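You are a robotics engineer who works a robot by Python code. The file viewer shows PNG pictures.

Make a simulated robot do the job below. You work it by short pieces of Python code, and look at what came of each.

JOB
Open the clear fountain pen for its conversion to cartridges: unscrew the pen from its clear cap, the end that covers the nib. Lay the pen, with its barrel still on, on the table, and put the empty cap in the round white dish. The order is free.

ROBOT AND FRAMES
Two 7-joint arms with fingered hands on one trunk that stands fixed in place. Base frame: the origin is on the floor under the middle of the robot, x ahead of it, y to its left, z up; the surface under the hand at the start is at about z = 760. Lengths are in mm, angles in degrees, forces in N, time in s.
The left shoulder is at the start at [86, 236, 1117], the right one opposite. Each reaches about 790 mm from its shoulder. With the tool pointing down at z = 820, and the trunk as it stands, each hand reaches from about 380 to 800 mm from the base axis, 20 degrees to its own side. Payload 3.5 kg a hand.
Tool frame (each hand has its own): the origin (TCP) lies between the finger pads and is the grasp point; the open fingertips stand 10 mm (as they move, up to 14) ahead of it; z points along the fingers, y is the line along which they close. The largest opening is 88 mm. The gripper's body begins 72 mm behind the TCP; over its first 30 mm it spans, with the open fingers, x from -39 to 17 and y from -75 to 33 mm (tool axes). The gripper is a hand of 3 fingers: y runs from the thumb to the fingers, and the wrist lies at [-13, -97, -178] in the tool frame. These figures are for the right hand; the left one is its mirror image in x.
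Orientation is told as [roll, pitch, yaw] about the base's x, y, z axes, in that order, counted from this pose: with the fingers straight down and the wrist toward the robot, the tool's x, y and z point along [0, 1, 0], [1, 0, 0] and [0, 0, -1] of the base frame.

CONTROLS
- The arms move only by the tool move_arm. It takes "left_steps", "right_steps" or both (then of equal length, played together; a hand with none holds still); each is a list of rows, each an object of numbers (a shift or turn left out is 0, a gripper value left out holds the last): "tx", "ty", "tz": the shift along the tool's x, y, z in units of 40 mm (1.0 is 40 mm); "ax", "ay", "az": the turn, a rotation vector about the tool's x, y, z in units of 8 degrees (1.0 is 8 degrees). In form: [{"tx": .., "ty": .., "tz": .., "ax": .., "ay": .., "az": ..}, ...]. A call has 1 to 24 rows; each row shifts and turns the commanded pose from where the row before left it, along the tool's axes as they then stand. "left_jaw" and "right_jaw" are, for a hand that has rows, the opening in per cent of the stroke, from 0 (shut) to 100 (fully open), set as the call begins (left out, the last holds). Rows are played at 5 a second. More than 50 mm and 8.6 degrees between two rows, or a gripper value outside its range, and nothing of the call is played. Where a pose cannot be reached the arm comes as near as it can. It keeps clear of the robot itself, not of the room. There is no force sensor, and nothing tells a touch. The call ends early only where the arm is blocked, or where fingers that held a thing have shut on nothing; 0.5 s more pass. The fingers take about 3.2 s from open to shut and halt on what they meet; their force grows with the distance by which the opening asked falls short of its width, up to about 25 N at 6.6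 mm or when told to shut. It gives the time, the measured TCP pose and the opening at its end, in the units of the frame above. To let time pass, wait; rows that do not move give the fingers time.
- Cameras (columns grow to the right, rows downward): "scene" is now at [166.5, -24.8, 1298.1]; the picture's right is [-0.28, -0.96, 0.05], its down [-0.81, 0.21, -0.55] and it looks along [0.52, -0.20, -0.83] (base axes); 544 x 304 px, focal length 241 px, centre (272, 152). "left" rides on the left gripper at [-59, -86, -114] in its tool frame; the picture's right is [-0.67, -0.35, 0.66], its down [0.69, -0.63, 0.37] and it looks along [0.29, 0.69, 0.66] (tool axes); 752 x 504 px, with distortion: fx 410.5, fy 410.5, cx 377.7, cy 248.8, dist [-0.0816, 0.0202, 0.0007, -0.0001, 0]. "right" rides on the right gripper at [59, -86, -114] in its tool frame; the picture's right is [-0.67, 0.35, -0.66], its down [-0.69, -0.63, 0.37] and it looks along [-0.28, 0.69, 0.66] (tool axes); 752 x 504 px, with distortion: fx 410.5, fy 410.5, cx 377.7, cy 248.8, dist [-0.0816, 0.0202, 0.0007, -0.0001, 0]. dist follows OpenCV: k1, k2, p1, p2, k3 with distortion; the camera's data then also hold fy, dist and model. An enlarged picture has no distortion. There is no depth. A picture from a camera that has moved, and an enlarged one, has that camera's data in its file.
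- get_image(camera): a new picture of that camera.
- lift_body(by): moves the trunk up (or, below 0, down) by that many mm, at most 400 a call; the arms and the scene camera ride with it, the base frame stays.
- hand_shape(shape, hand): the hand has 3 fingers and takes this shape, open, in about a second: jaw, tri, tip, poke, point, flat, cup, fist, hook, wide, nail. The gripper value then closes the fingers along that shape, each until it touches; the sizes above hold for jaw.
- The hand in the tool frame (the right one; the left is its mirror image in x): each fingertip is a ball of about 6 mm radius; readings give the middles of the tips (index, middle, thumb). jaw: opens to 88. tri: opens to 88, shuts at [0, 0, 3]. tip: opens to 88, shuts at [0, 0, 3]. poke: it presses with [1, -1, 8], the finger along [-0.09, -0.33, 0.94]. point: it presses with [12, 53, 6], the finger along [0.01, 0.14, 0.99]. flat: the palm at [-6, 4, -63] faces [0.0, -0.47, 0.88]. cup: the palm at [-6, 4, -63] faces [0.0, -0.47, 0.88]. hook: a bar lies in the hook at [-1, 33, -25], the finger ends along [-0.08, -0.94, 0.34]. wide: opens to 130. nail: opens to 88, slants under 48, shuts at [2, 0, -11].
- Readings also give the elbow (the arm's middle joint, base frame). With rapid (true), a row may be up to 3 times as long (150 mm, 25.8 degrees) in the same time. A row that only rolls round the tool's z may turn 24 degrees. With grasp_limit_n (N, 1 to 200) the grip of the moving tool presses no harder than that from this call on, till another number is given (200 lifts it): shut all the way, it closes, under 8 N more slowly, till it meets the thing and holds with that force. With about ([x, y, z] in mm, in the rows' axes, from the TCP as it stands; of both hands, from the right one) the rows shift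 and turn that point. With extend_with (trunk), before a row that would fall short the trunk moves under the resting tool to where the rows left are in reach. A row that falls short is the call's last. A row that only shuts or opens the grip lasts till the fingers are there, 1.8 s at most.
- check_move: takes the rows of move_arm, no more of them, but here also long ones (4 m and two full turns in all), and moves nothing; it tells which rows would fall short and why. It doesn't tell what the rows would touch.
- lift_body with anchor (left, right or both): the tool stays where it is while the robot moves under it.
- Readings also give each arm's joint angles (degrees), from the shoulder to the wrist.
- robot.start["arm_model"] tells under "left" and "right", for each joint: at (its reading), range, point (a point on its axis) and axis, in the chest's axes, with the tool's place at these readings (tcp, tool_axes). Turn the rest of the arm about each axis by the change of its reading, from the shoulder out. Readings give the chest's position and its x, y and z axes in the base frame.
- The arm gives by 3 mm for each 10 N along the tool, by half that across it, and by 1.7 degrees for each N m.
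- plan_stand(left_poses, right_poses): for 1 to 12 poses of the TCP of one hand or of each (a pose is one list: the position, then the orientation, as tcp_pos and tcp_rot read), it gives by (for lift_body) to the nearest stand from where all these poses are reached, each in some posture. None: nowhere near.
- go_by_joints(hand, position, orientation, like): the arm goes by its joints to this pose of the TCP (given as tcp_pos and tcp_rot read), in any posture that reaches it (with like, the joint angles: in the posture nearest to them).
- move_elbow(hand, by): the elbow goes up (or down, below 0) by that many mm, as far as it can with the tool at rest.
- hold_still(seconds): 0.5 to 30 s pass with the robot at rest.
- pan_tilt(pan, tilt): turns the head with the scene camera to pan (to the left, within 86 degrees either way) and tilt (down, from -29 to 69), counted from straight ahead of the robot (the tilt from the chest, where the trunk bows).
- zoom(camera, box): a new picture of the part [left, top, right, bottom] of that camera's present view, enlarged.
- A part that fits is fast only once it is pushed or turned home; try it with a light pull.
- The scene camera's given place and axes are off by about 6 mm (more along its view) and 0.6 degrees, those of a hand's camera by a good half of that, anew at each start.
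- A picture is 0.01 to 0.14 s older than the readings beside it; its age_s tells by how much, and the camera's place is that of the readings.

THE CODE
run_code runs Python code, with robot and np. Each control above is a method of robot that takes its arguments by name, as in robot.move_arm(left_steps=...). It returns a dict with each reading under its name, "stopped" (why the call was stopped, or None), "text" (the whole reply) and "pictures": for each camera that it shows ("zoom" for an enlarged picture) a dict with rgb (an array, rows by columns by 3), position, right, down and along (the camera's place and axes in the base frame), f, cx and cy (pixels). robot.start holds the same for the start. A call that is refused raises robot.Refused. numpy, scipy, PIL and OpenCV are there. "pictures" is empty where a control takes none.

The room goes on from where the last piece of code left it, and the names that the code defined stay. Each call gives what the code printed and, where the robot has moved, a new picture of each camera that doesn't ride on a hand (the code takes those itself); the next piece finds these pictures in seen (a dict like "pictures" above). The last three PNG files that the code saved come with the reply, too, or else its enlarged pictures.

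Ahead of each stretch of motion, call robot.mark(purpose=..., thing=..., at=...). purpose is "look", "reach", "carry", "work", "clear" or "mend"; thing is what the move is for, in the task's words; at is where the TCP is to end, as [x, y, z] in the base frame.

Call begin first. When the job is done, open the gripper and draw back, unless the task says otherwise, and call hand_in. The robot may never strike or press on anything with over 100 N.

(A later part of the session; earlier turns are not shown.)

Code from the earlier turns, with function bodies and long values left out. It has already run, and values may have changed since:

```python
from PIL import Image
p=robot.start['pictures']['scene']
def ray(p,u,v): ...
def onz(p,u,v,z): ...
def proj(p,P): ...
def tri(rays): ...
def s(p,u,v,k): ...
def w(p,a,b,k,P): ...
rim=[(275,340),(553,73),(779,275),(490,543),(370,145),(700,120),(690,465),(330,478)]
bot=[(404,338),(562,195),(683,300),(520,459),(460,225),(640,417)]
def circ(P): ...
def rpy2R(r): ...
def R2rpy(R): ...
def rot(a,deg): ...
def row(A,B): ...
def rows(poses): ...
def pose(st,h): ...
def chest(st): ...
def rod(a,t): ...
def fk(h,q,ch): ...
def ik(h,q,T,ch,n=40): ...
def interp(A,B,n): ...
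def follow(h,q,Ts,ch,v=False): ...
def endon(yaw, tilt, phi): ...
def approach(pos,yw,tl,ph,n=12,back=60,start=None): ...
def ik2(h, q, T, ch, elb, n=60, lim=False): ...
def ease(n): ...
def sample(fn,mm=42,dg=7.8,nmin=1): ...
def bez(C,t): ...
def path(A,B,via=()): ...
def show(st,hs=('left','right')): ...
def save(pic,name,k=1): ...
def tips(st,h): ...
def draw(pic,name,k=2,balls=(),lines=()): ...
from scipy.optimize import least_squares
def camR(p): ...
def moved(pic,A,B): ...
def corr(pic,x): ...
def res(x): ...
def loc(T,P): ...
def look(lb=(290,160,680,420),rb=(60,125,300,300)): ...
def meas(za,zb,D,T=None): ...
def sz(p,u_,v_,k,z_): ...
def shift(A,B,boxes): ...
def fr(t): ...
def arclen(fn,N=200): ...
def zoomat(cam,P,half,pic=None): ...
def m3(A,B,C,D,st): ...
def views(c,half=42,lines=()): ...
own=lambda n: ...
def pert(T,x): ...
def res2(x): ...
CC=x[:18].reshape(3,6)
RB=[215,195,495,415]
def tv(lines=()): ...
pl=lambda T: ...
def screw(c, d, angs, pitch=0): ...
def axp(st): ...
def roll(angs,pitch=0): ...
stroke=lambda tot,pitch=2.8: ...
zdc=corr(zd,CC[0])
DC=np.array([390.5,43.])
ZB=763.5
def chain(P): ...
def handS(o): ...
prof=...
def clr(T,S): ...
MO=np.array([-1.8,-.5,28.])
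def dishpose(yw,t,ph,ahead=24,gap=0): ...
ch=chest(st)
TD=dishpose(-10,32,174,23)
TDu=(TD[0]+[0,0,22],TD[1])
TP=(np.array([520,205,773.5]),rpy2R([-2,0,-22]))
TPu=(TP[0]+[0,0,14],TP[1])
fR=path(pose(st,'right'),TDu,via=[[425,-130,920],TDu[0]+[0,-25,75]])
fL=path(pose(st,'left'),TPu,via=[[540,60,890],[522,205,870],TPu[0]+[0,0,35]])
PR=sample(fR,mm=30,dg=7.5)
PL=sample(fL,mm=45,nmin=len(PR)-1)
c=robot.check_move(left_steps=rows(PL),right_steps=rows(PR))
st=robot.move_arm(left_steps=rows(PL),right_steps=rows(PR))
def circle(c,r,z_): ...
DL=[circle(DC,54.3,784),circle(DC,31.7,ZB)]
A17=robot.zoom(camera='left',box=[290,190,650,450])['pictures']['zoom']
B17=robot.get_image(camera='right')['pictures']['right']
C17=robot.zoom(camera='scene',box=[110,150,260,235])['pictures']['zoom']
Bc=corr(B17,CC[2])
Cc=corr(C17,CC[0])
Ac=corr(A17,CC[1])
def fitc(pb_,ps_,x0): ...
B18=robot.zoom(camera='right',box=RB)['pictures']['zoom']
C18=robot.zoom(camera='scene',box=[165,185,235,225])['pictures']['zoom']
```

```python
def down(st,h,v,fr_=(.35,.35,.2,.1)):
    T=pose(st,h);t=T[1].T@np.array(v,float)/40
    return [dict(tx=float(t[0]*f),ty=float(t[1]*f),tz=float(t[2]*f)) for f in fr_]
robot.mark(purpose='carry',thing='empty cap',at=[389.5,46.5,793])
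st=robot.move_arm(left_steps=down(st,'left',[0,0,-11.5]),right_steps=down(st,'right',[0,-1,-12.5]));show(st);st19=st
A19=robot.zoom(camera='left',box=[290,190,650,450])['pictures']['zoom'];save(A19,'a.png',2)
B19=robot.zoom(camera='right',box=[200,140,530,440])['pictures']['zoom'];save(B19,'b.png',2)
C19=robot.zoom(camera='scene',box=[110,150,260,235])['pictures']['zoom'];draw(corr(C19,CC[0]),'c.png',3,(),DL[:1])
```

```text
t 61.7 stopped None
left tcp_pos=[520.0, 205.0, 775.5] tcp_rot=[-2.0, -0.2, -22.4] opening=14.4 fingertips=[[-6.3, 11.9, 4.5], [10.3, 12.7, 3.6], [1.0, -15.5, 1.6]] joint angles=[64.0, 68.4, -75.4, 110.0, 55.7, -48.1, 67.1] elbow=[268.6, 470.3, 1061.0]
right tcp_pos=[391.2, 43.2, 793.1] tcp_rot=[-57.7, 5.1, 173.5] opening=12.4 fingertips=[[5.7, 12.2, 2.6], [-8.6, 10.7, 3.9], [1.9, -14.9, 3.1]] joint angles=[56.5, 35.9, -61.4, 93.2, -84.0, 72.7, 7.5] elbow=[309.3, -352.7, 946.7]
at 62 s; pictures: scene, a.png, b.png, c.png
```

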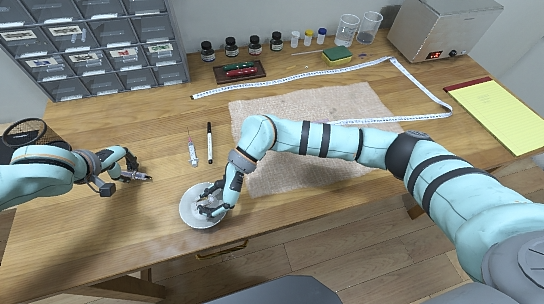

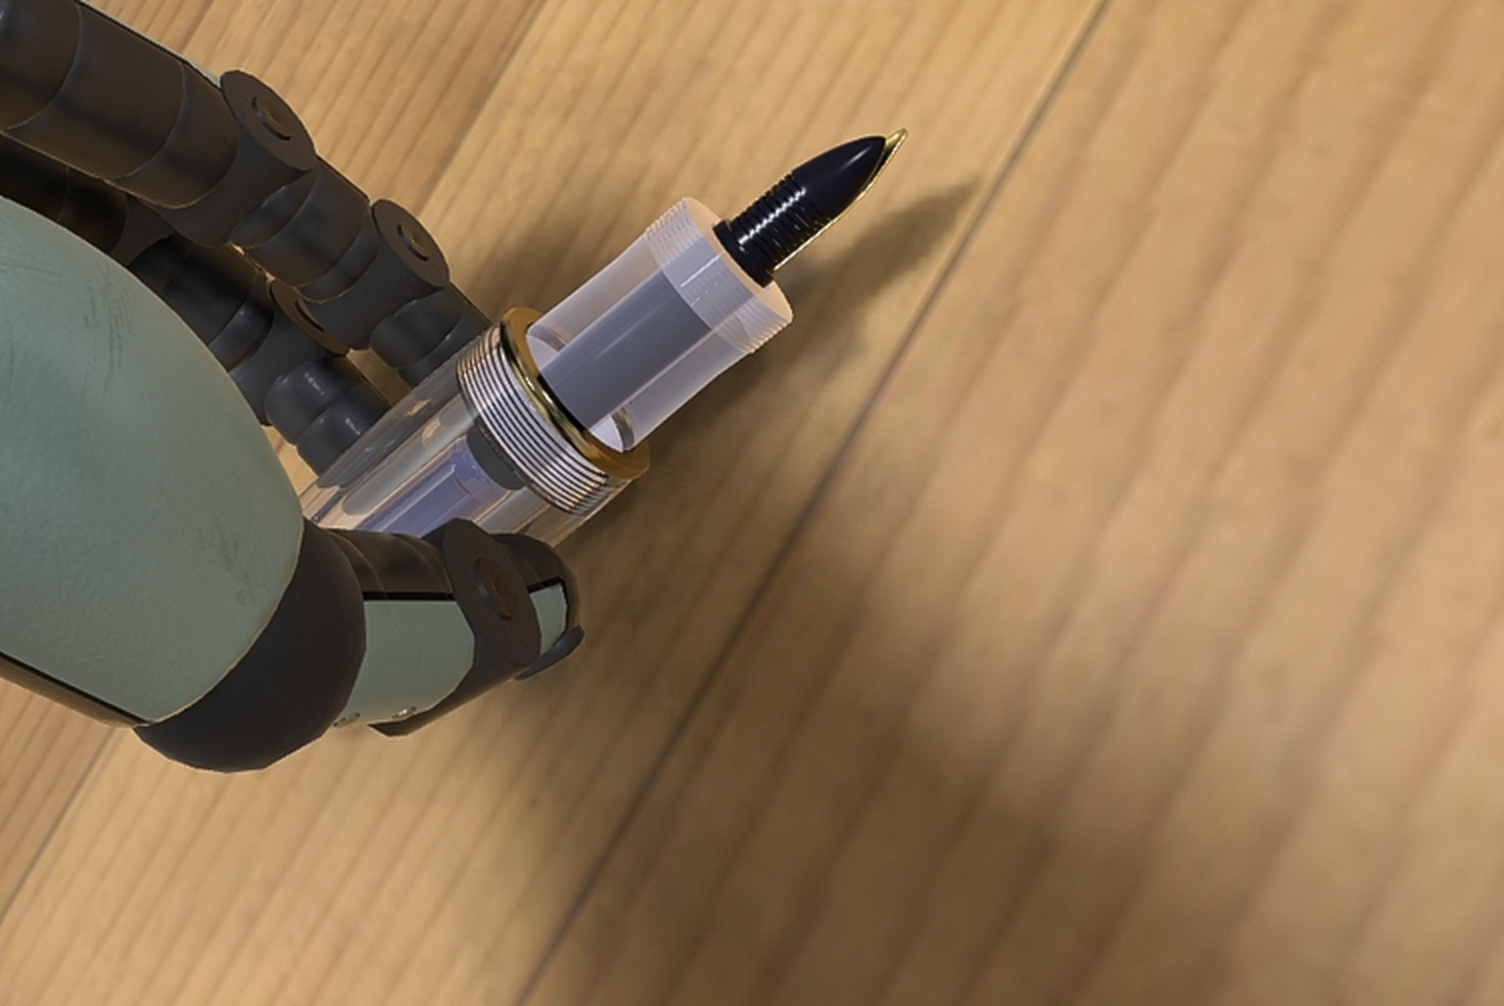

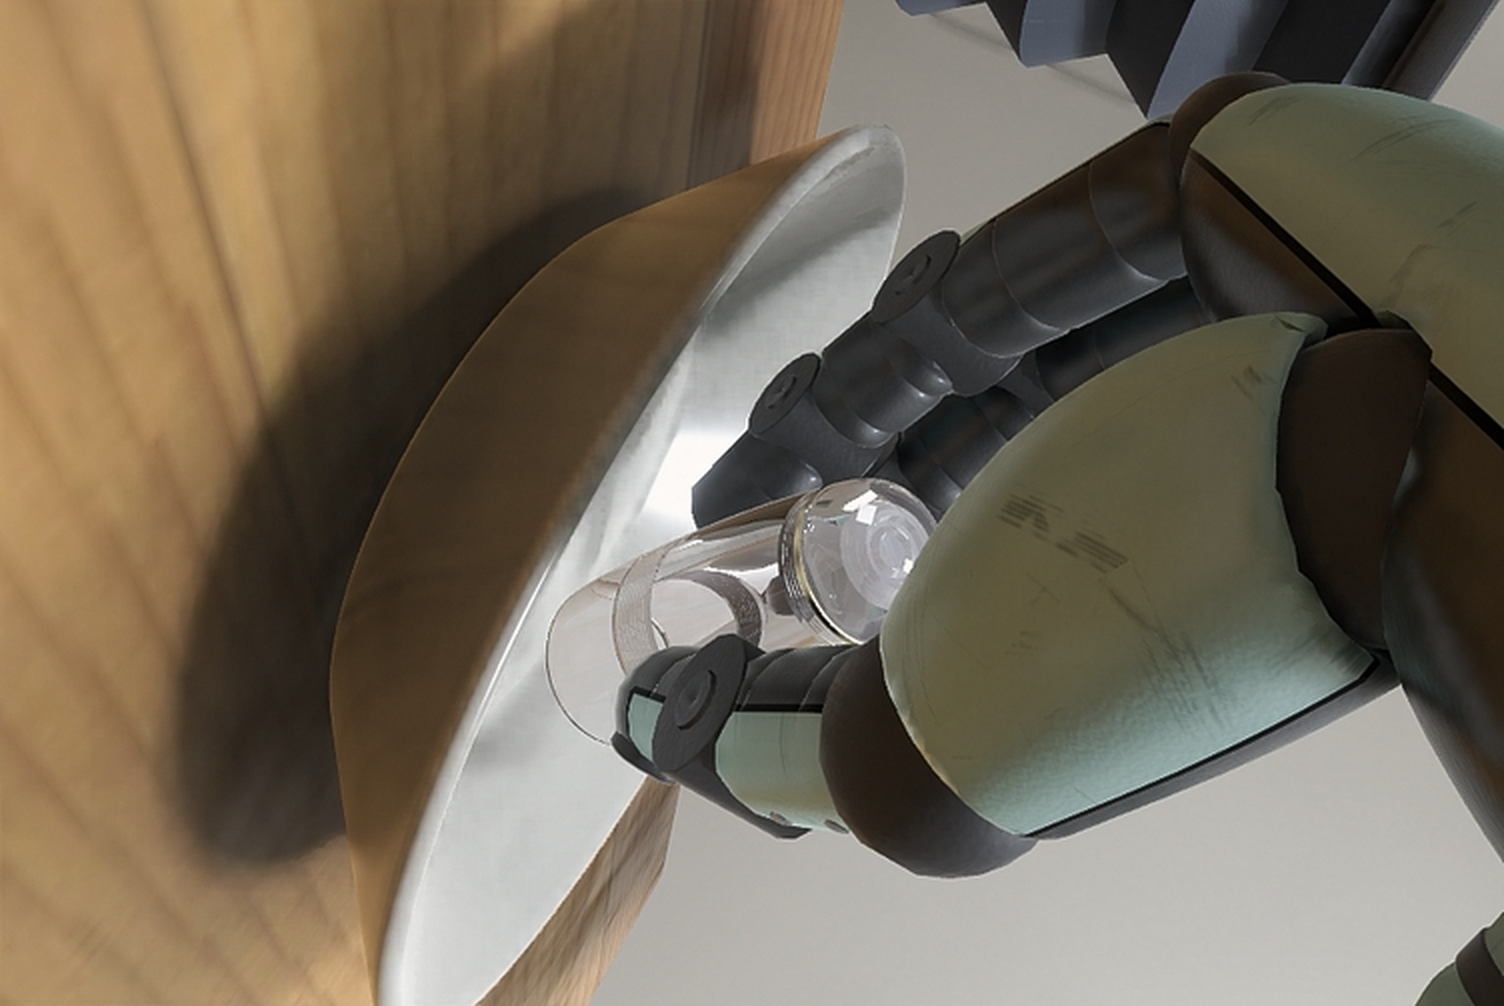

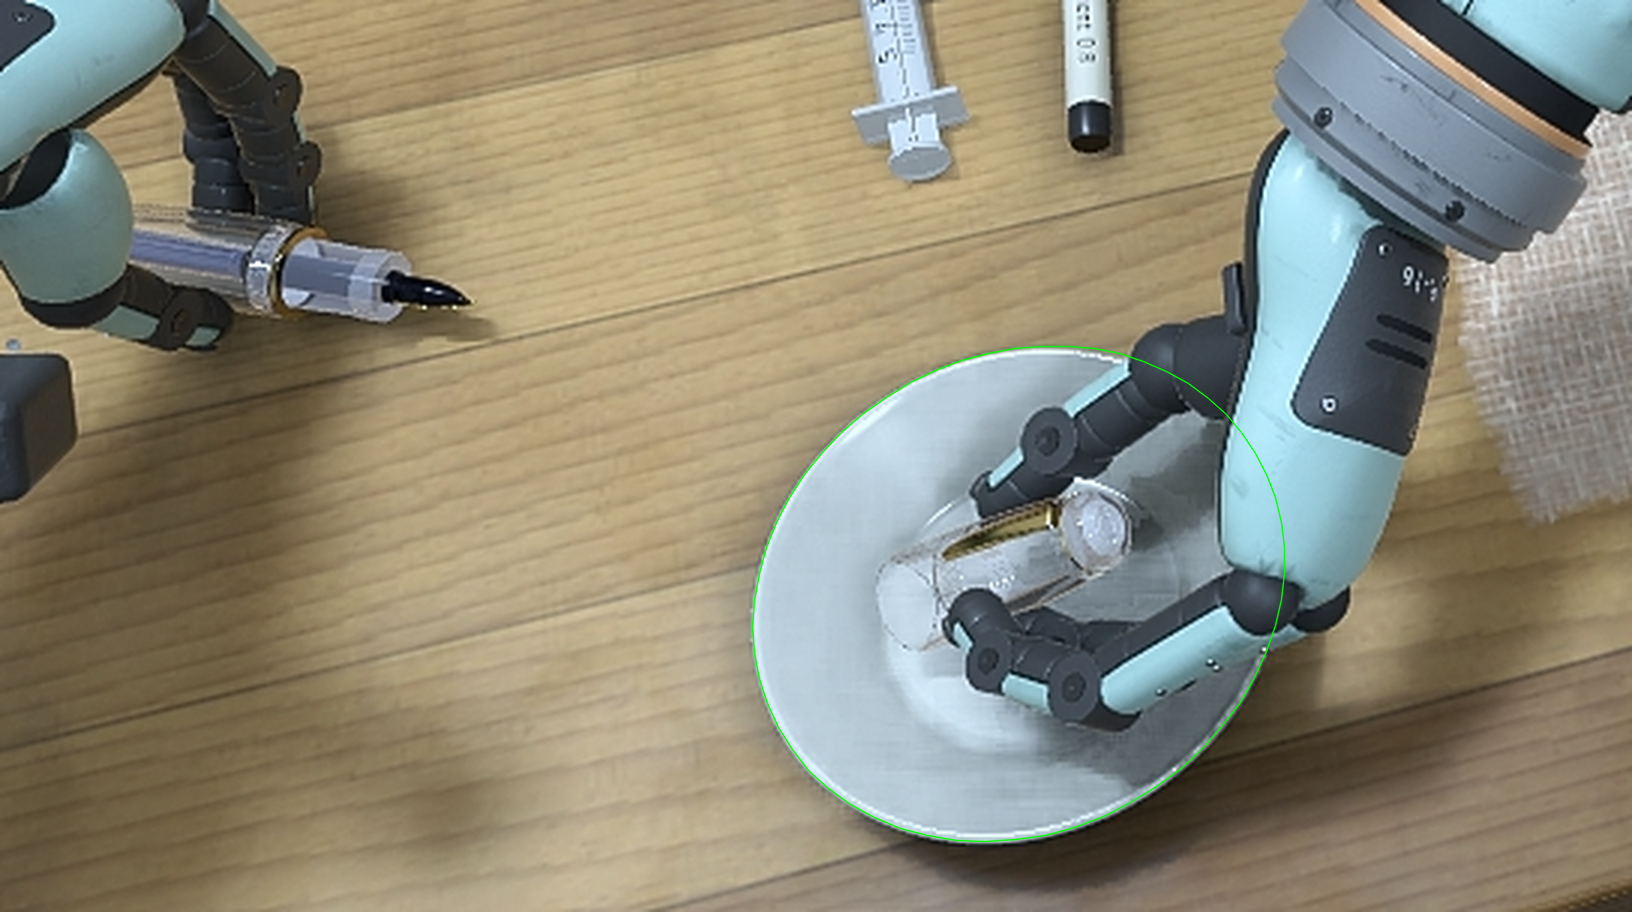

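```python
robot.mark(purpose='carry',thing='pen with its barrel',at=[520,205,771.8])
st=robot.move_arm(left_steps=down(st,'left',[0,0,-3.7],(.55,.45)),right_steps=down(st,'right',[0,0,-2],(.55,.45)),grasp_limit_n=5);show(st);st20=st
A20=robot.zoom(camera='left',box=[290,190,650,450])['pictures']['zoom'];save(A20,'a.png',2)
B20=robot.zoom(camera='right',box=[200,140,530,440])['pictures']['zoom'];save(B20,'b.png',2)
C20=robot.zoom(camera='scene',box=[110,150,260,235])['pictures']['zoom'];draw(corr(C20,CC[0]),'c.png',3,(),DL[:1])
```

```text
t 62.6 stopped None
left tcp_pos=[518.8, 206.1, 773.1] tcp_rot=[-2.0, -0.2, -22.4] opening=16.8 fingertips=[[-5.8, 12.4, 4.4], [9.5, 13.7, 2.9], [-0.9, -17.1, 2.4]] joint angles=[63.7, 68.2, -75.4, 109.6, 55.2, -47.8, 67.0] elbow=[269.9, 471.6, 1058.3]
right tcp_pos=[390.5, 44.6, 791.6] tcp_rot=[-57.7, 5.1, 173.6] opening=13.4 fingertips=[[5.1, 12.7, 3.4], [-9.1, 11.8, 2.6], [-0.1, -16.1, 3.2]] joint angles=[56.5, 35.7, -61.5, 92.7, -83.9, 72.7, 7.1] elbow=[309.2, -351.8, 944.8]
at 63 s; pictures: scene, a.png, b.png, c.png
```

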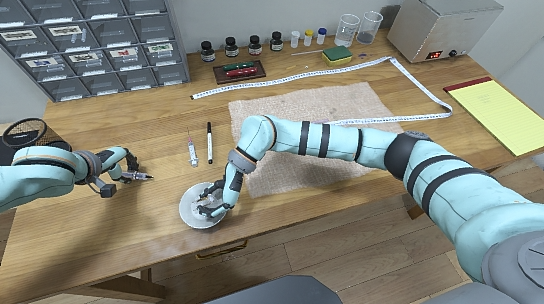

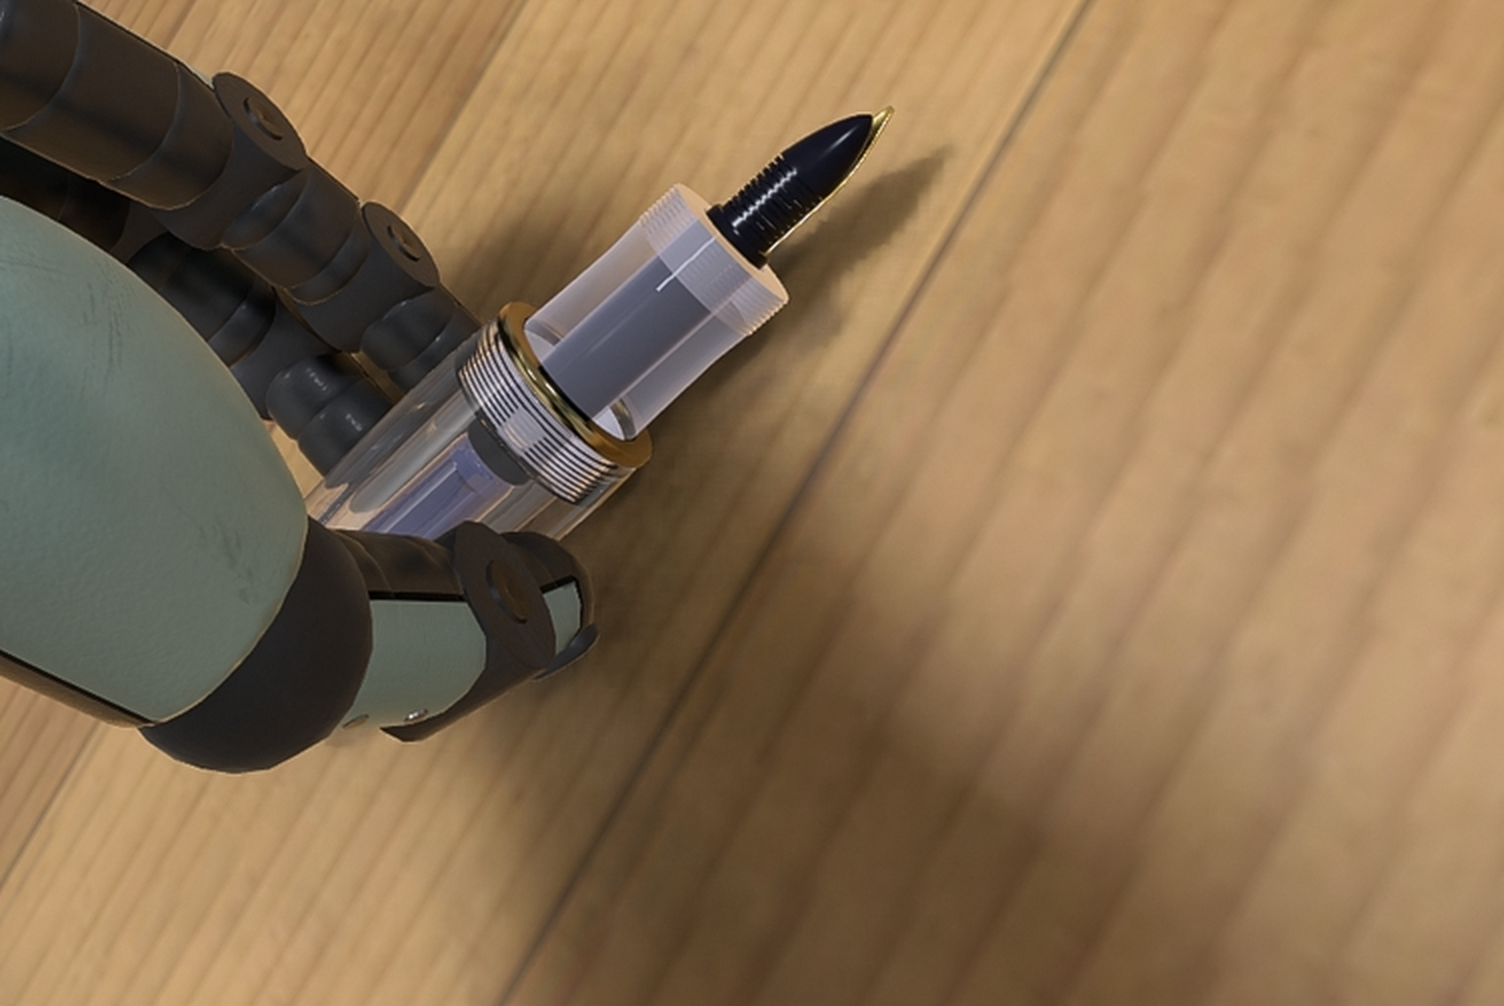

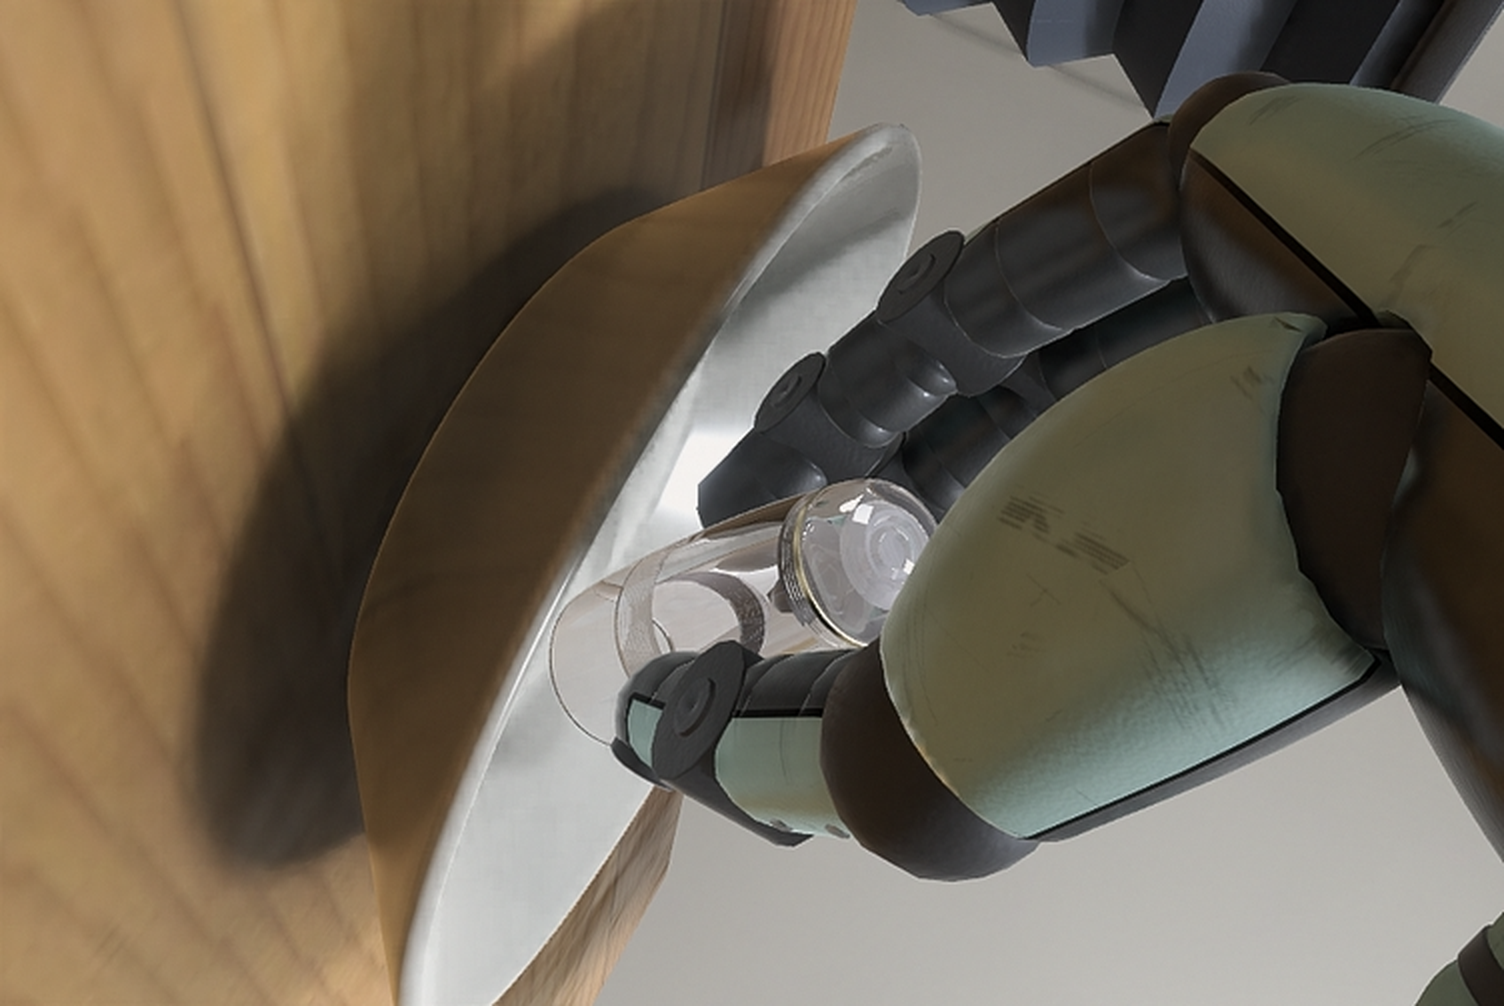

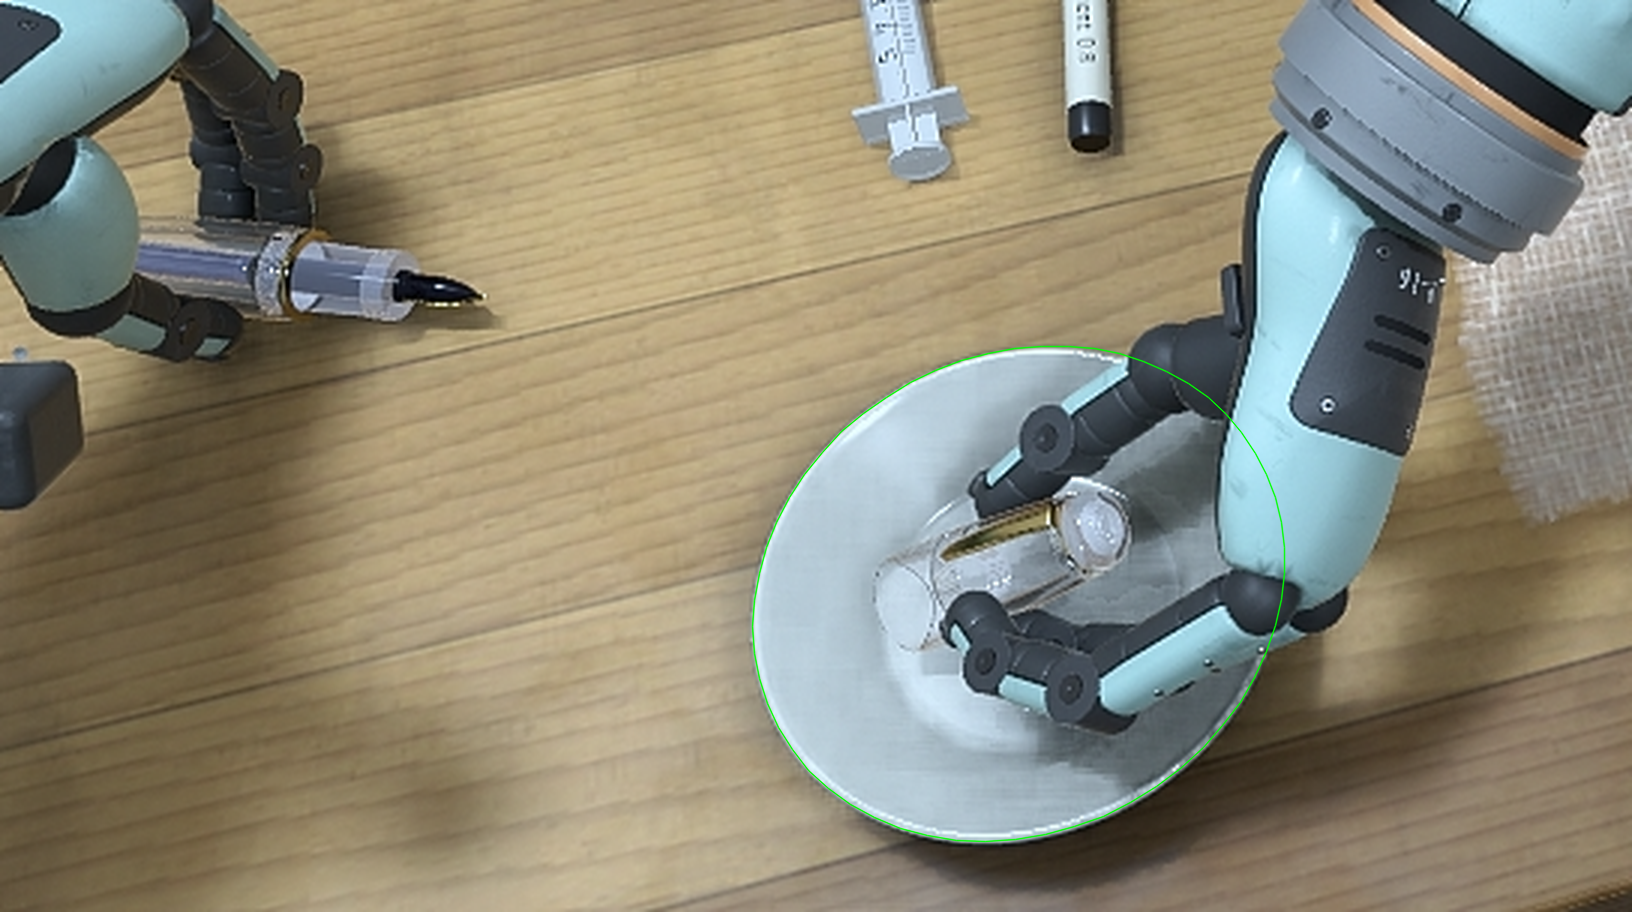

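```python
robot.mark(purpose='clear',thing='pen and empty cap',at=[519,206,773])
st=robot.move_arm(left_steps=[{},{},{},{}],right_steps=[{},{},{},{}],left_jaw=38,right_jaw=34);show(st)
A21=robot.zoom(camera='left',box=[290,190,650,450])['pictures']['zoom'];save(A21,'a.png',2)
B21=robot.zoom(camera='right',box=[200,140,530,440])['pictures']['zoom'];save(B21,'b.png',2)
C21=robot.zoom(camera='scene',box=[110,150,260,235])['pictures']['zoom'];draw(corr(C21,CC[0]),'c.png',3,(),DL[:1])
```

```text
t 64.7 stopped None
left tcp_pos=[518.9, 206.2, 773.0] tcp_rot=[-2.0, -0.2, -22.4] opening=31.4 fingertips=[[-4.7, 22.7, 4.6], [8.7, 23.3, 3.4], [-0.8, -22.6, 2.8]] joint angles=[63.7, 68.2, -75.4, 109.6, 55.2, -47.8, 67.0] elbow=[266.4, 471.0, 1061.5]
right tcp_pos=[390.5, 44.6, 791.6] tcp_rot=[-57.7, 5.1, 173.5] opening=25.9 fingertips=[[4.8, 20.4, 3.4], [-9.7, 20.8, 3.1], [-0.4, -22.4, 3.6]] joint angles=[56.5, 35.7, -61.5, 92.7, -83.9, 72.7, 7.1] elbow=[309.2, -351.8, 944.8]
at 65 s; pictures: scene, a.png, b.png, c.png
```

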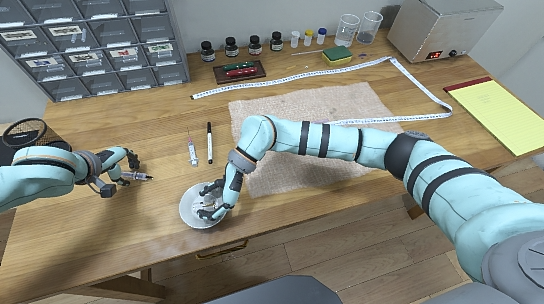

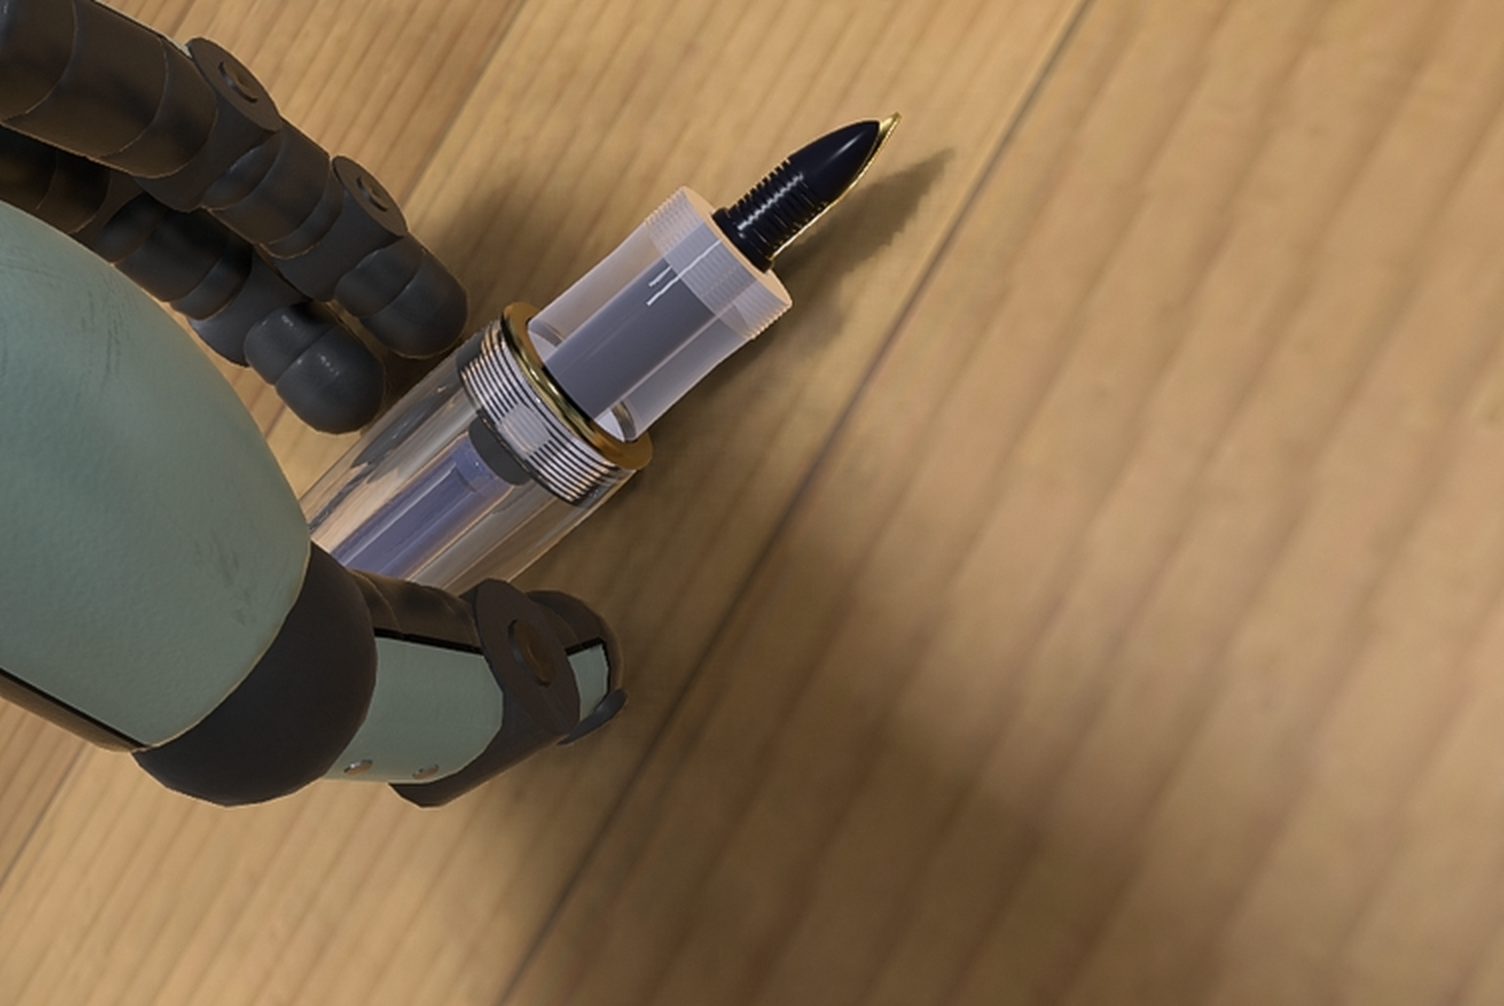

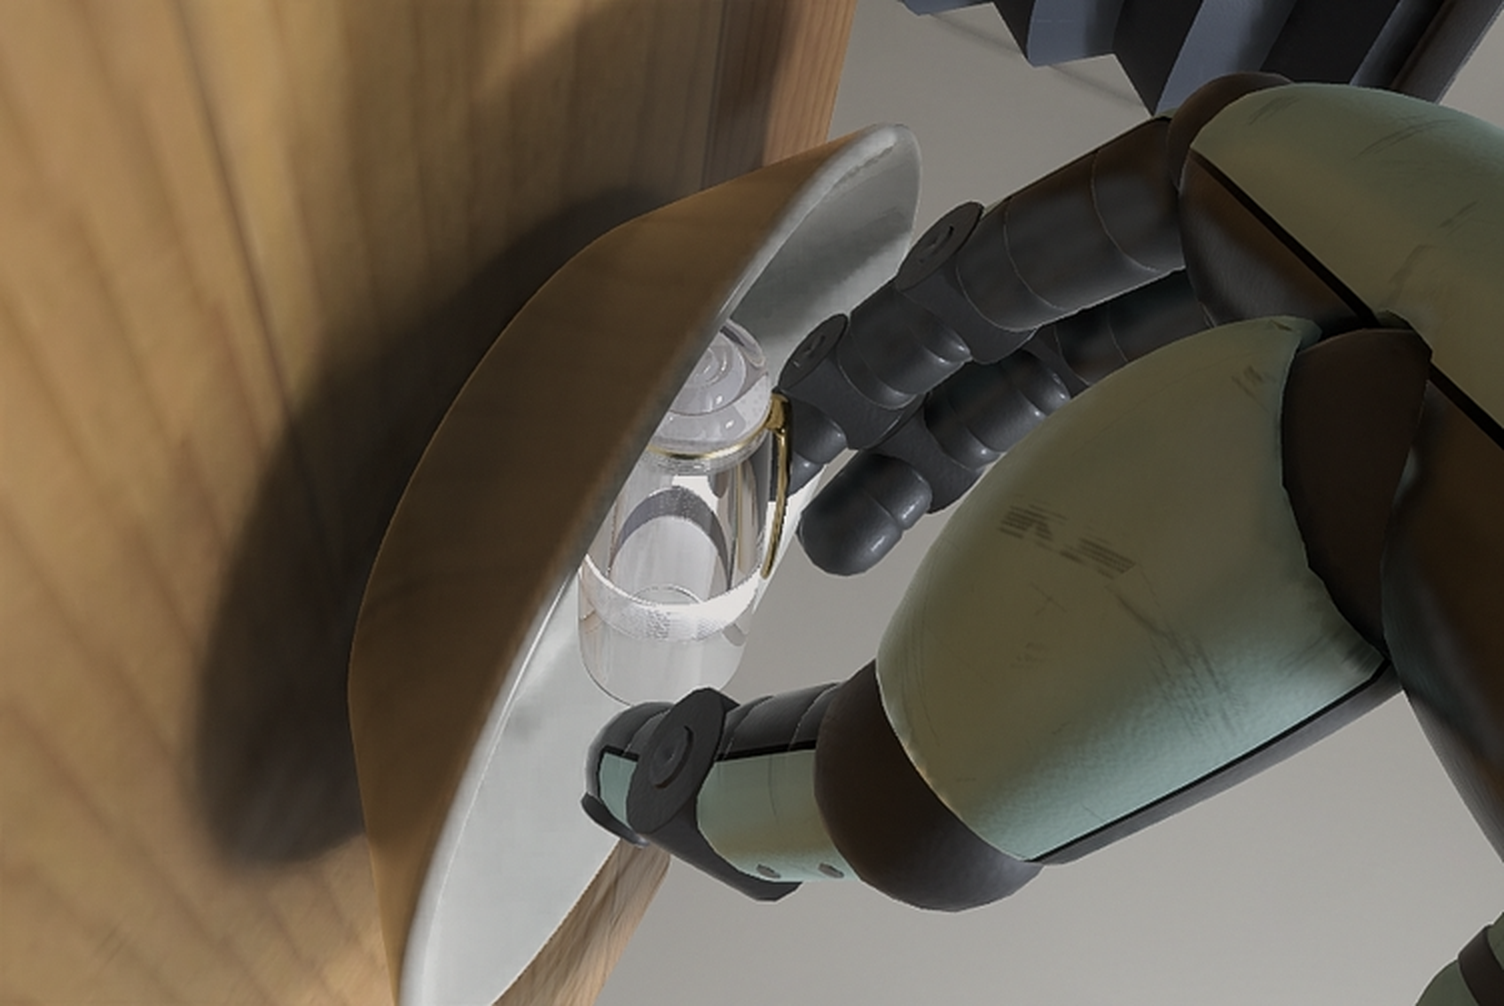

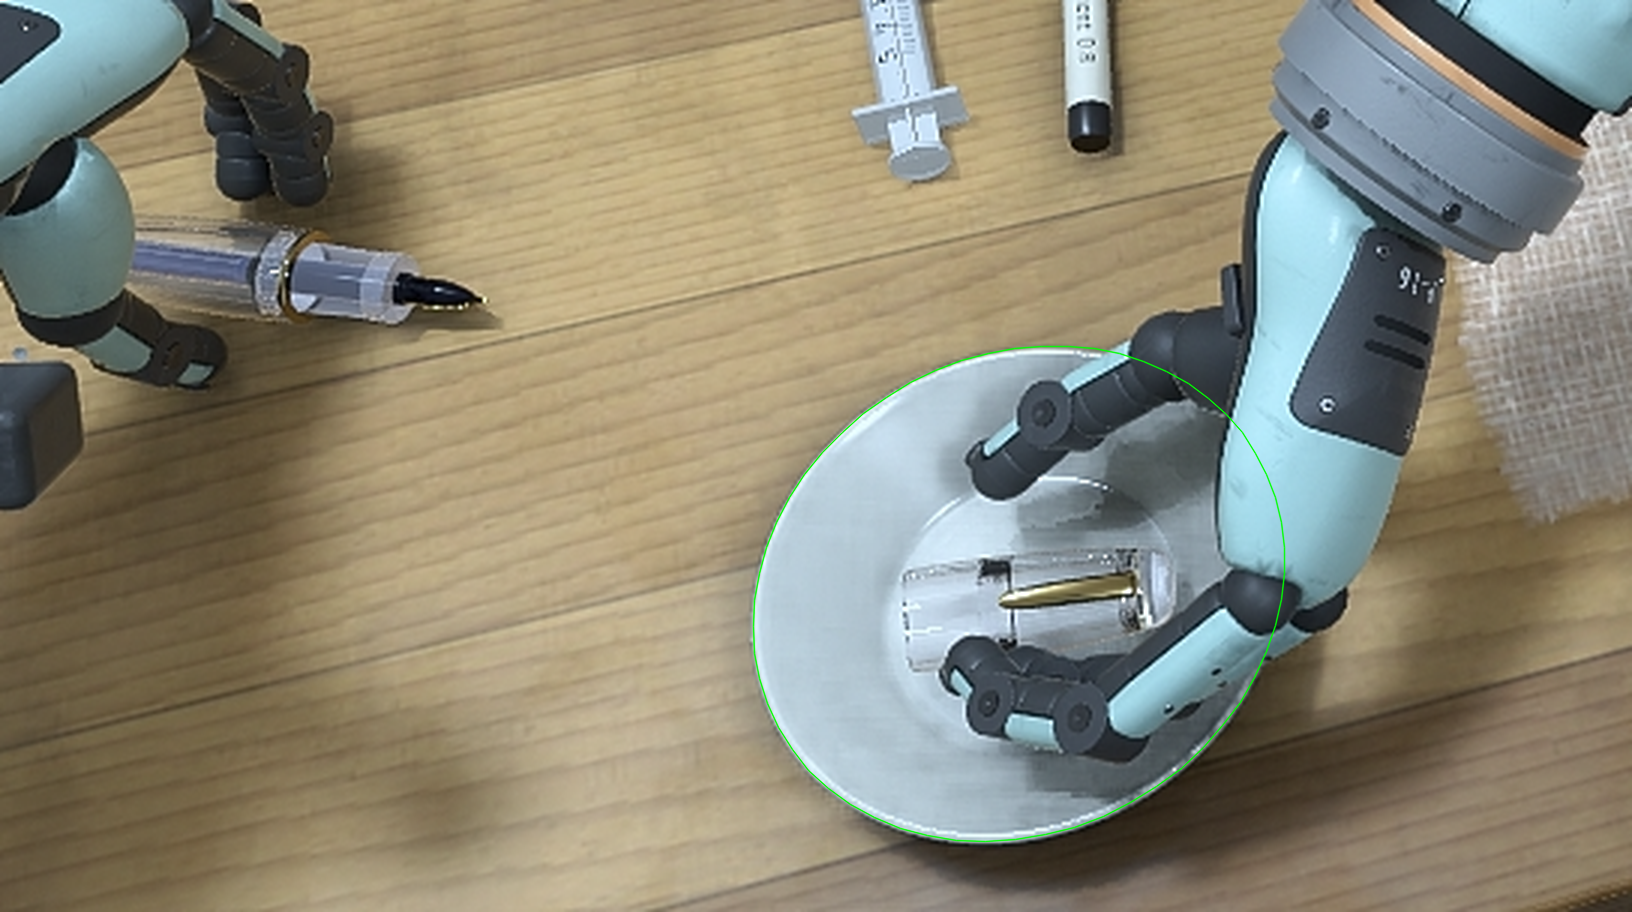

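```python
TLn=pose(st,'left');TR=pose(st,'right')
EL=(TLn[0]+[-5,25,135],TLn[1]);ER=(TR[0]+[20,-110,135],TR[1])
PR=sample(path(TR,ER,via=[TR[0]+[0,-5,85]]),mm=24);PL=sample(path(TLn,EL,via=[TLn[0]+[0,0,65]]),nmin=len(PR)-1)
c=robot.check_move(left_steps=rows(PL),right_steps=rows(PR));print(c['text']);assert 'every row' in c['text']
robot.mark(purpose='clear',thing='pen and empty cap',at=ER[0].round(1).tolist())
st=robot.move_arm(left_steps=rows(PL),right_steps=rows(PR),left_jaw=100,right_jaw=100);show(st)
a=robot.zoom(camera='scene',box=[100,150,250,235])['pictures']['zoom'];save(a,'a.png',3)
f=robot.get_image(camera='scene')['pictures']['scene']
Image.fromarray(np.vstack([p['rgb'],f['rgb']])).resize((1360,1520),Image.LANCZOS).save('b.png')
save(robot.get_image(camera='left')['pictures']['left'],'c.png',2)
```

```text
every row is in reach
left fingertips at the last pose, as now bent (base frame): [[534.0, 217.0, 904.0], [540.0, 230.0, 904.0], [494.0, 238.0, 905.0]]
right fingertips at the last pose, as now bent (base frame): [[390.0, -62.0, 918.0], [390.0, -55.0, 929.0], [432.0, -65.0, 926.0]]
t 67.4 stopped None
left tcp_pos=[515.5, 229.5, 906.7] tcp_rot=[-2.0, -0.2, -22.4] opening=81.7 fingertips=[[-5.0, 45.6, 3.7], [9.3, 49.7, 4.7], [-0.1, -49.1, 1.3]] joint angles=[79.0, 83.3, -73.7, 119.5, 81.1, -54.3, 58.8] elbow=[239.4, 492.7, 1150.3]
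right tcp_pos=[410.2, -65.7, 926.3] tcp_rot=[-57.7, 5.1, 173.5] opening=80.0 fingertips=[[5.2, 49.3, 2.5], [-9.9, 49.6, 3.5], [0.1, -50.1, 1.3]] joint angles=[60.6, 57.7, -49.0, 106.1, -73.1, 86.6, 6.5] elbow=[291.4, -439.2, 1025.7]
at 70 s; pictures: scene, a.png, b.png, c.png
```

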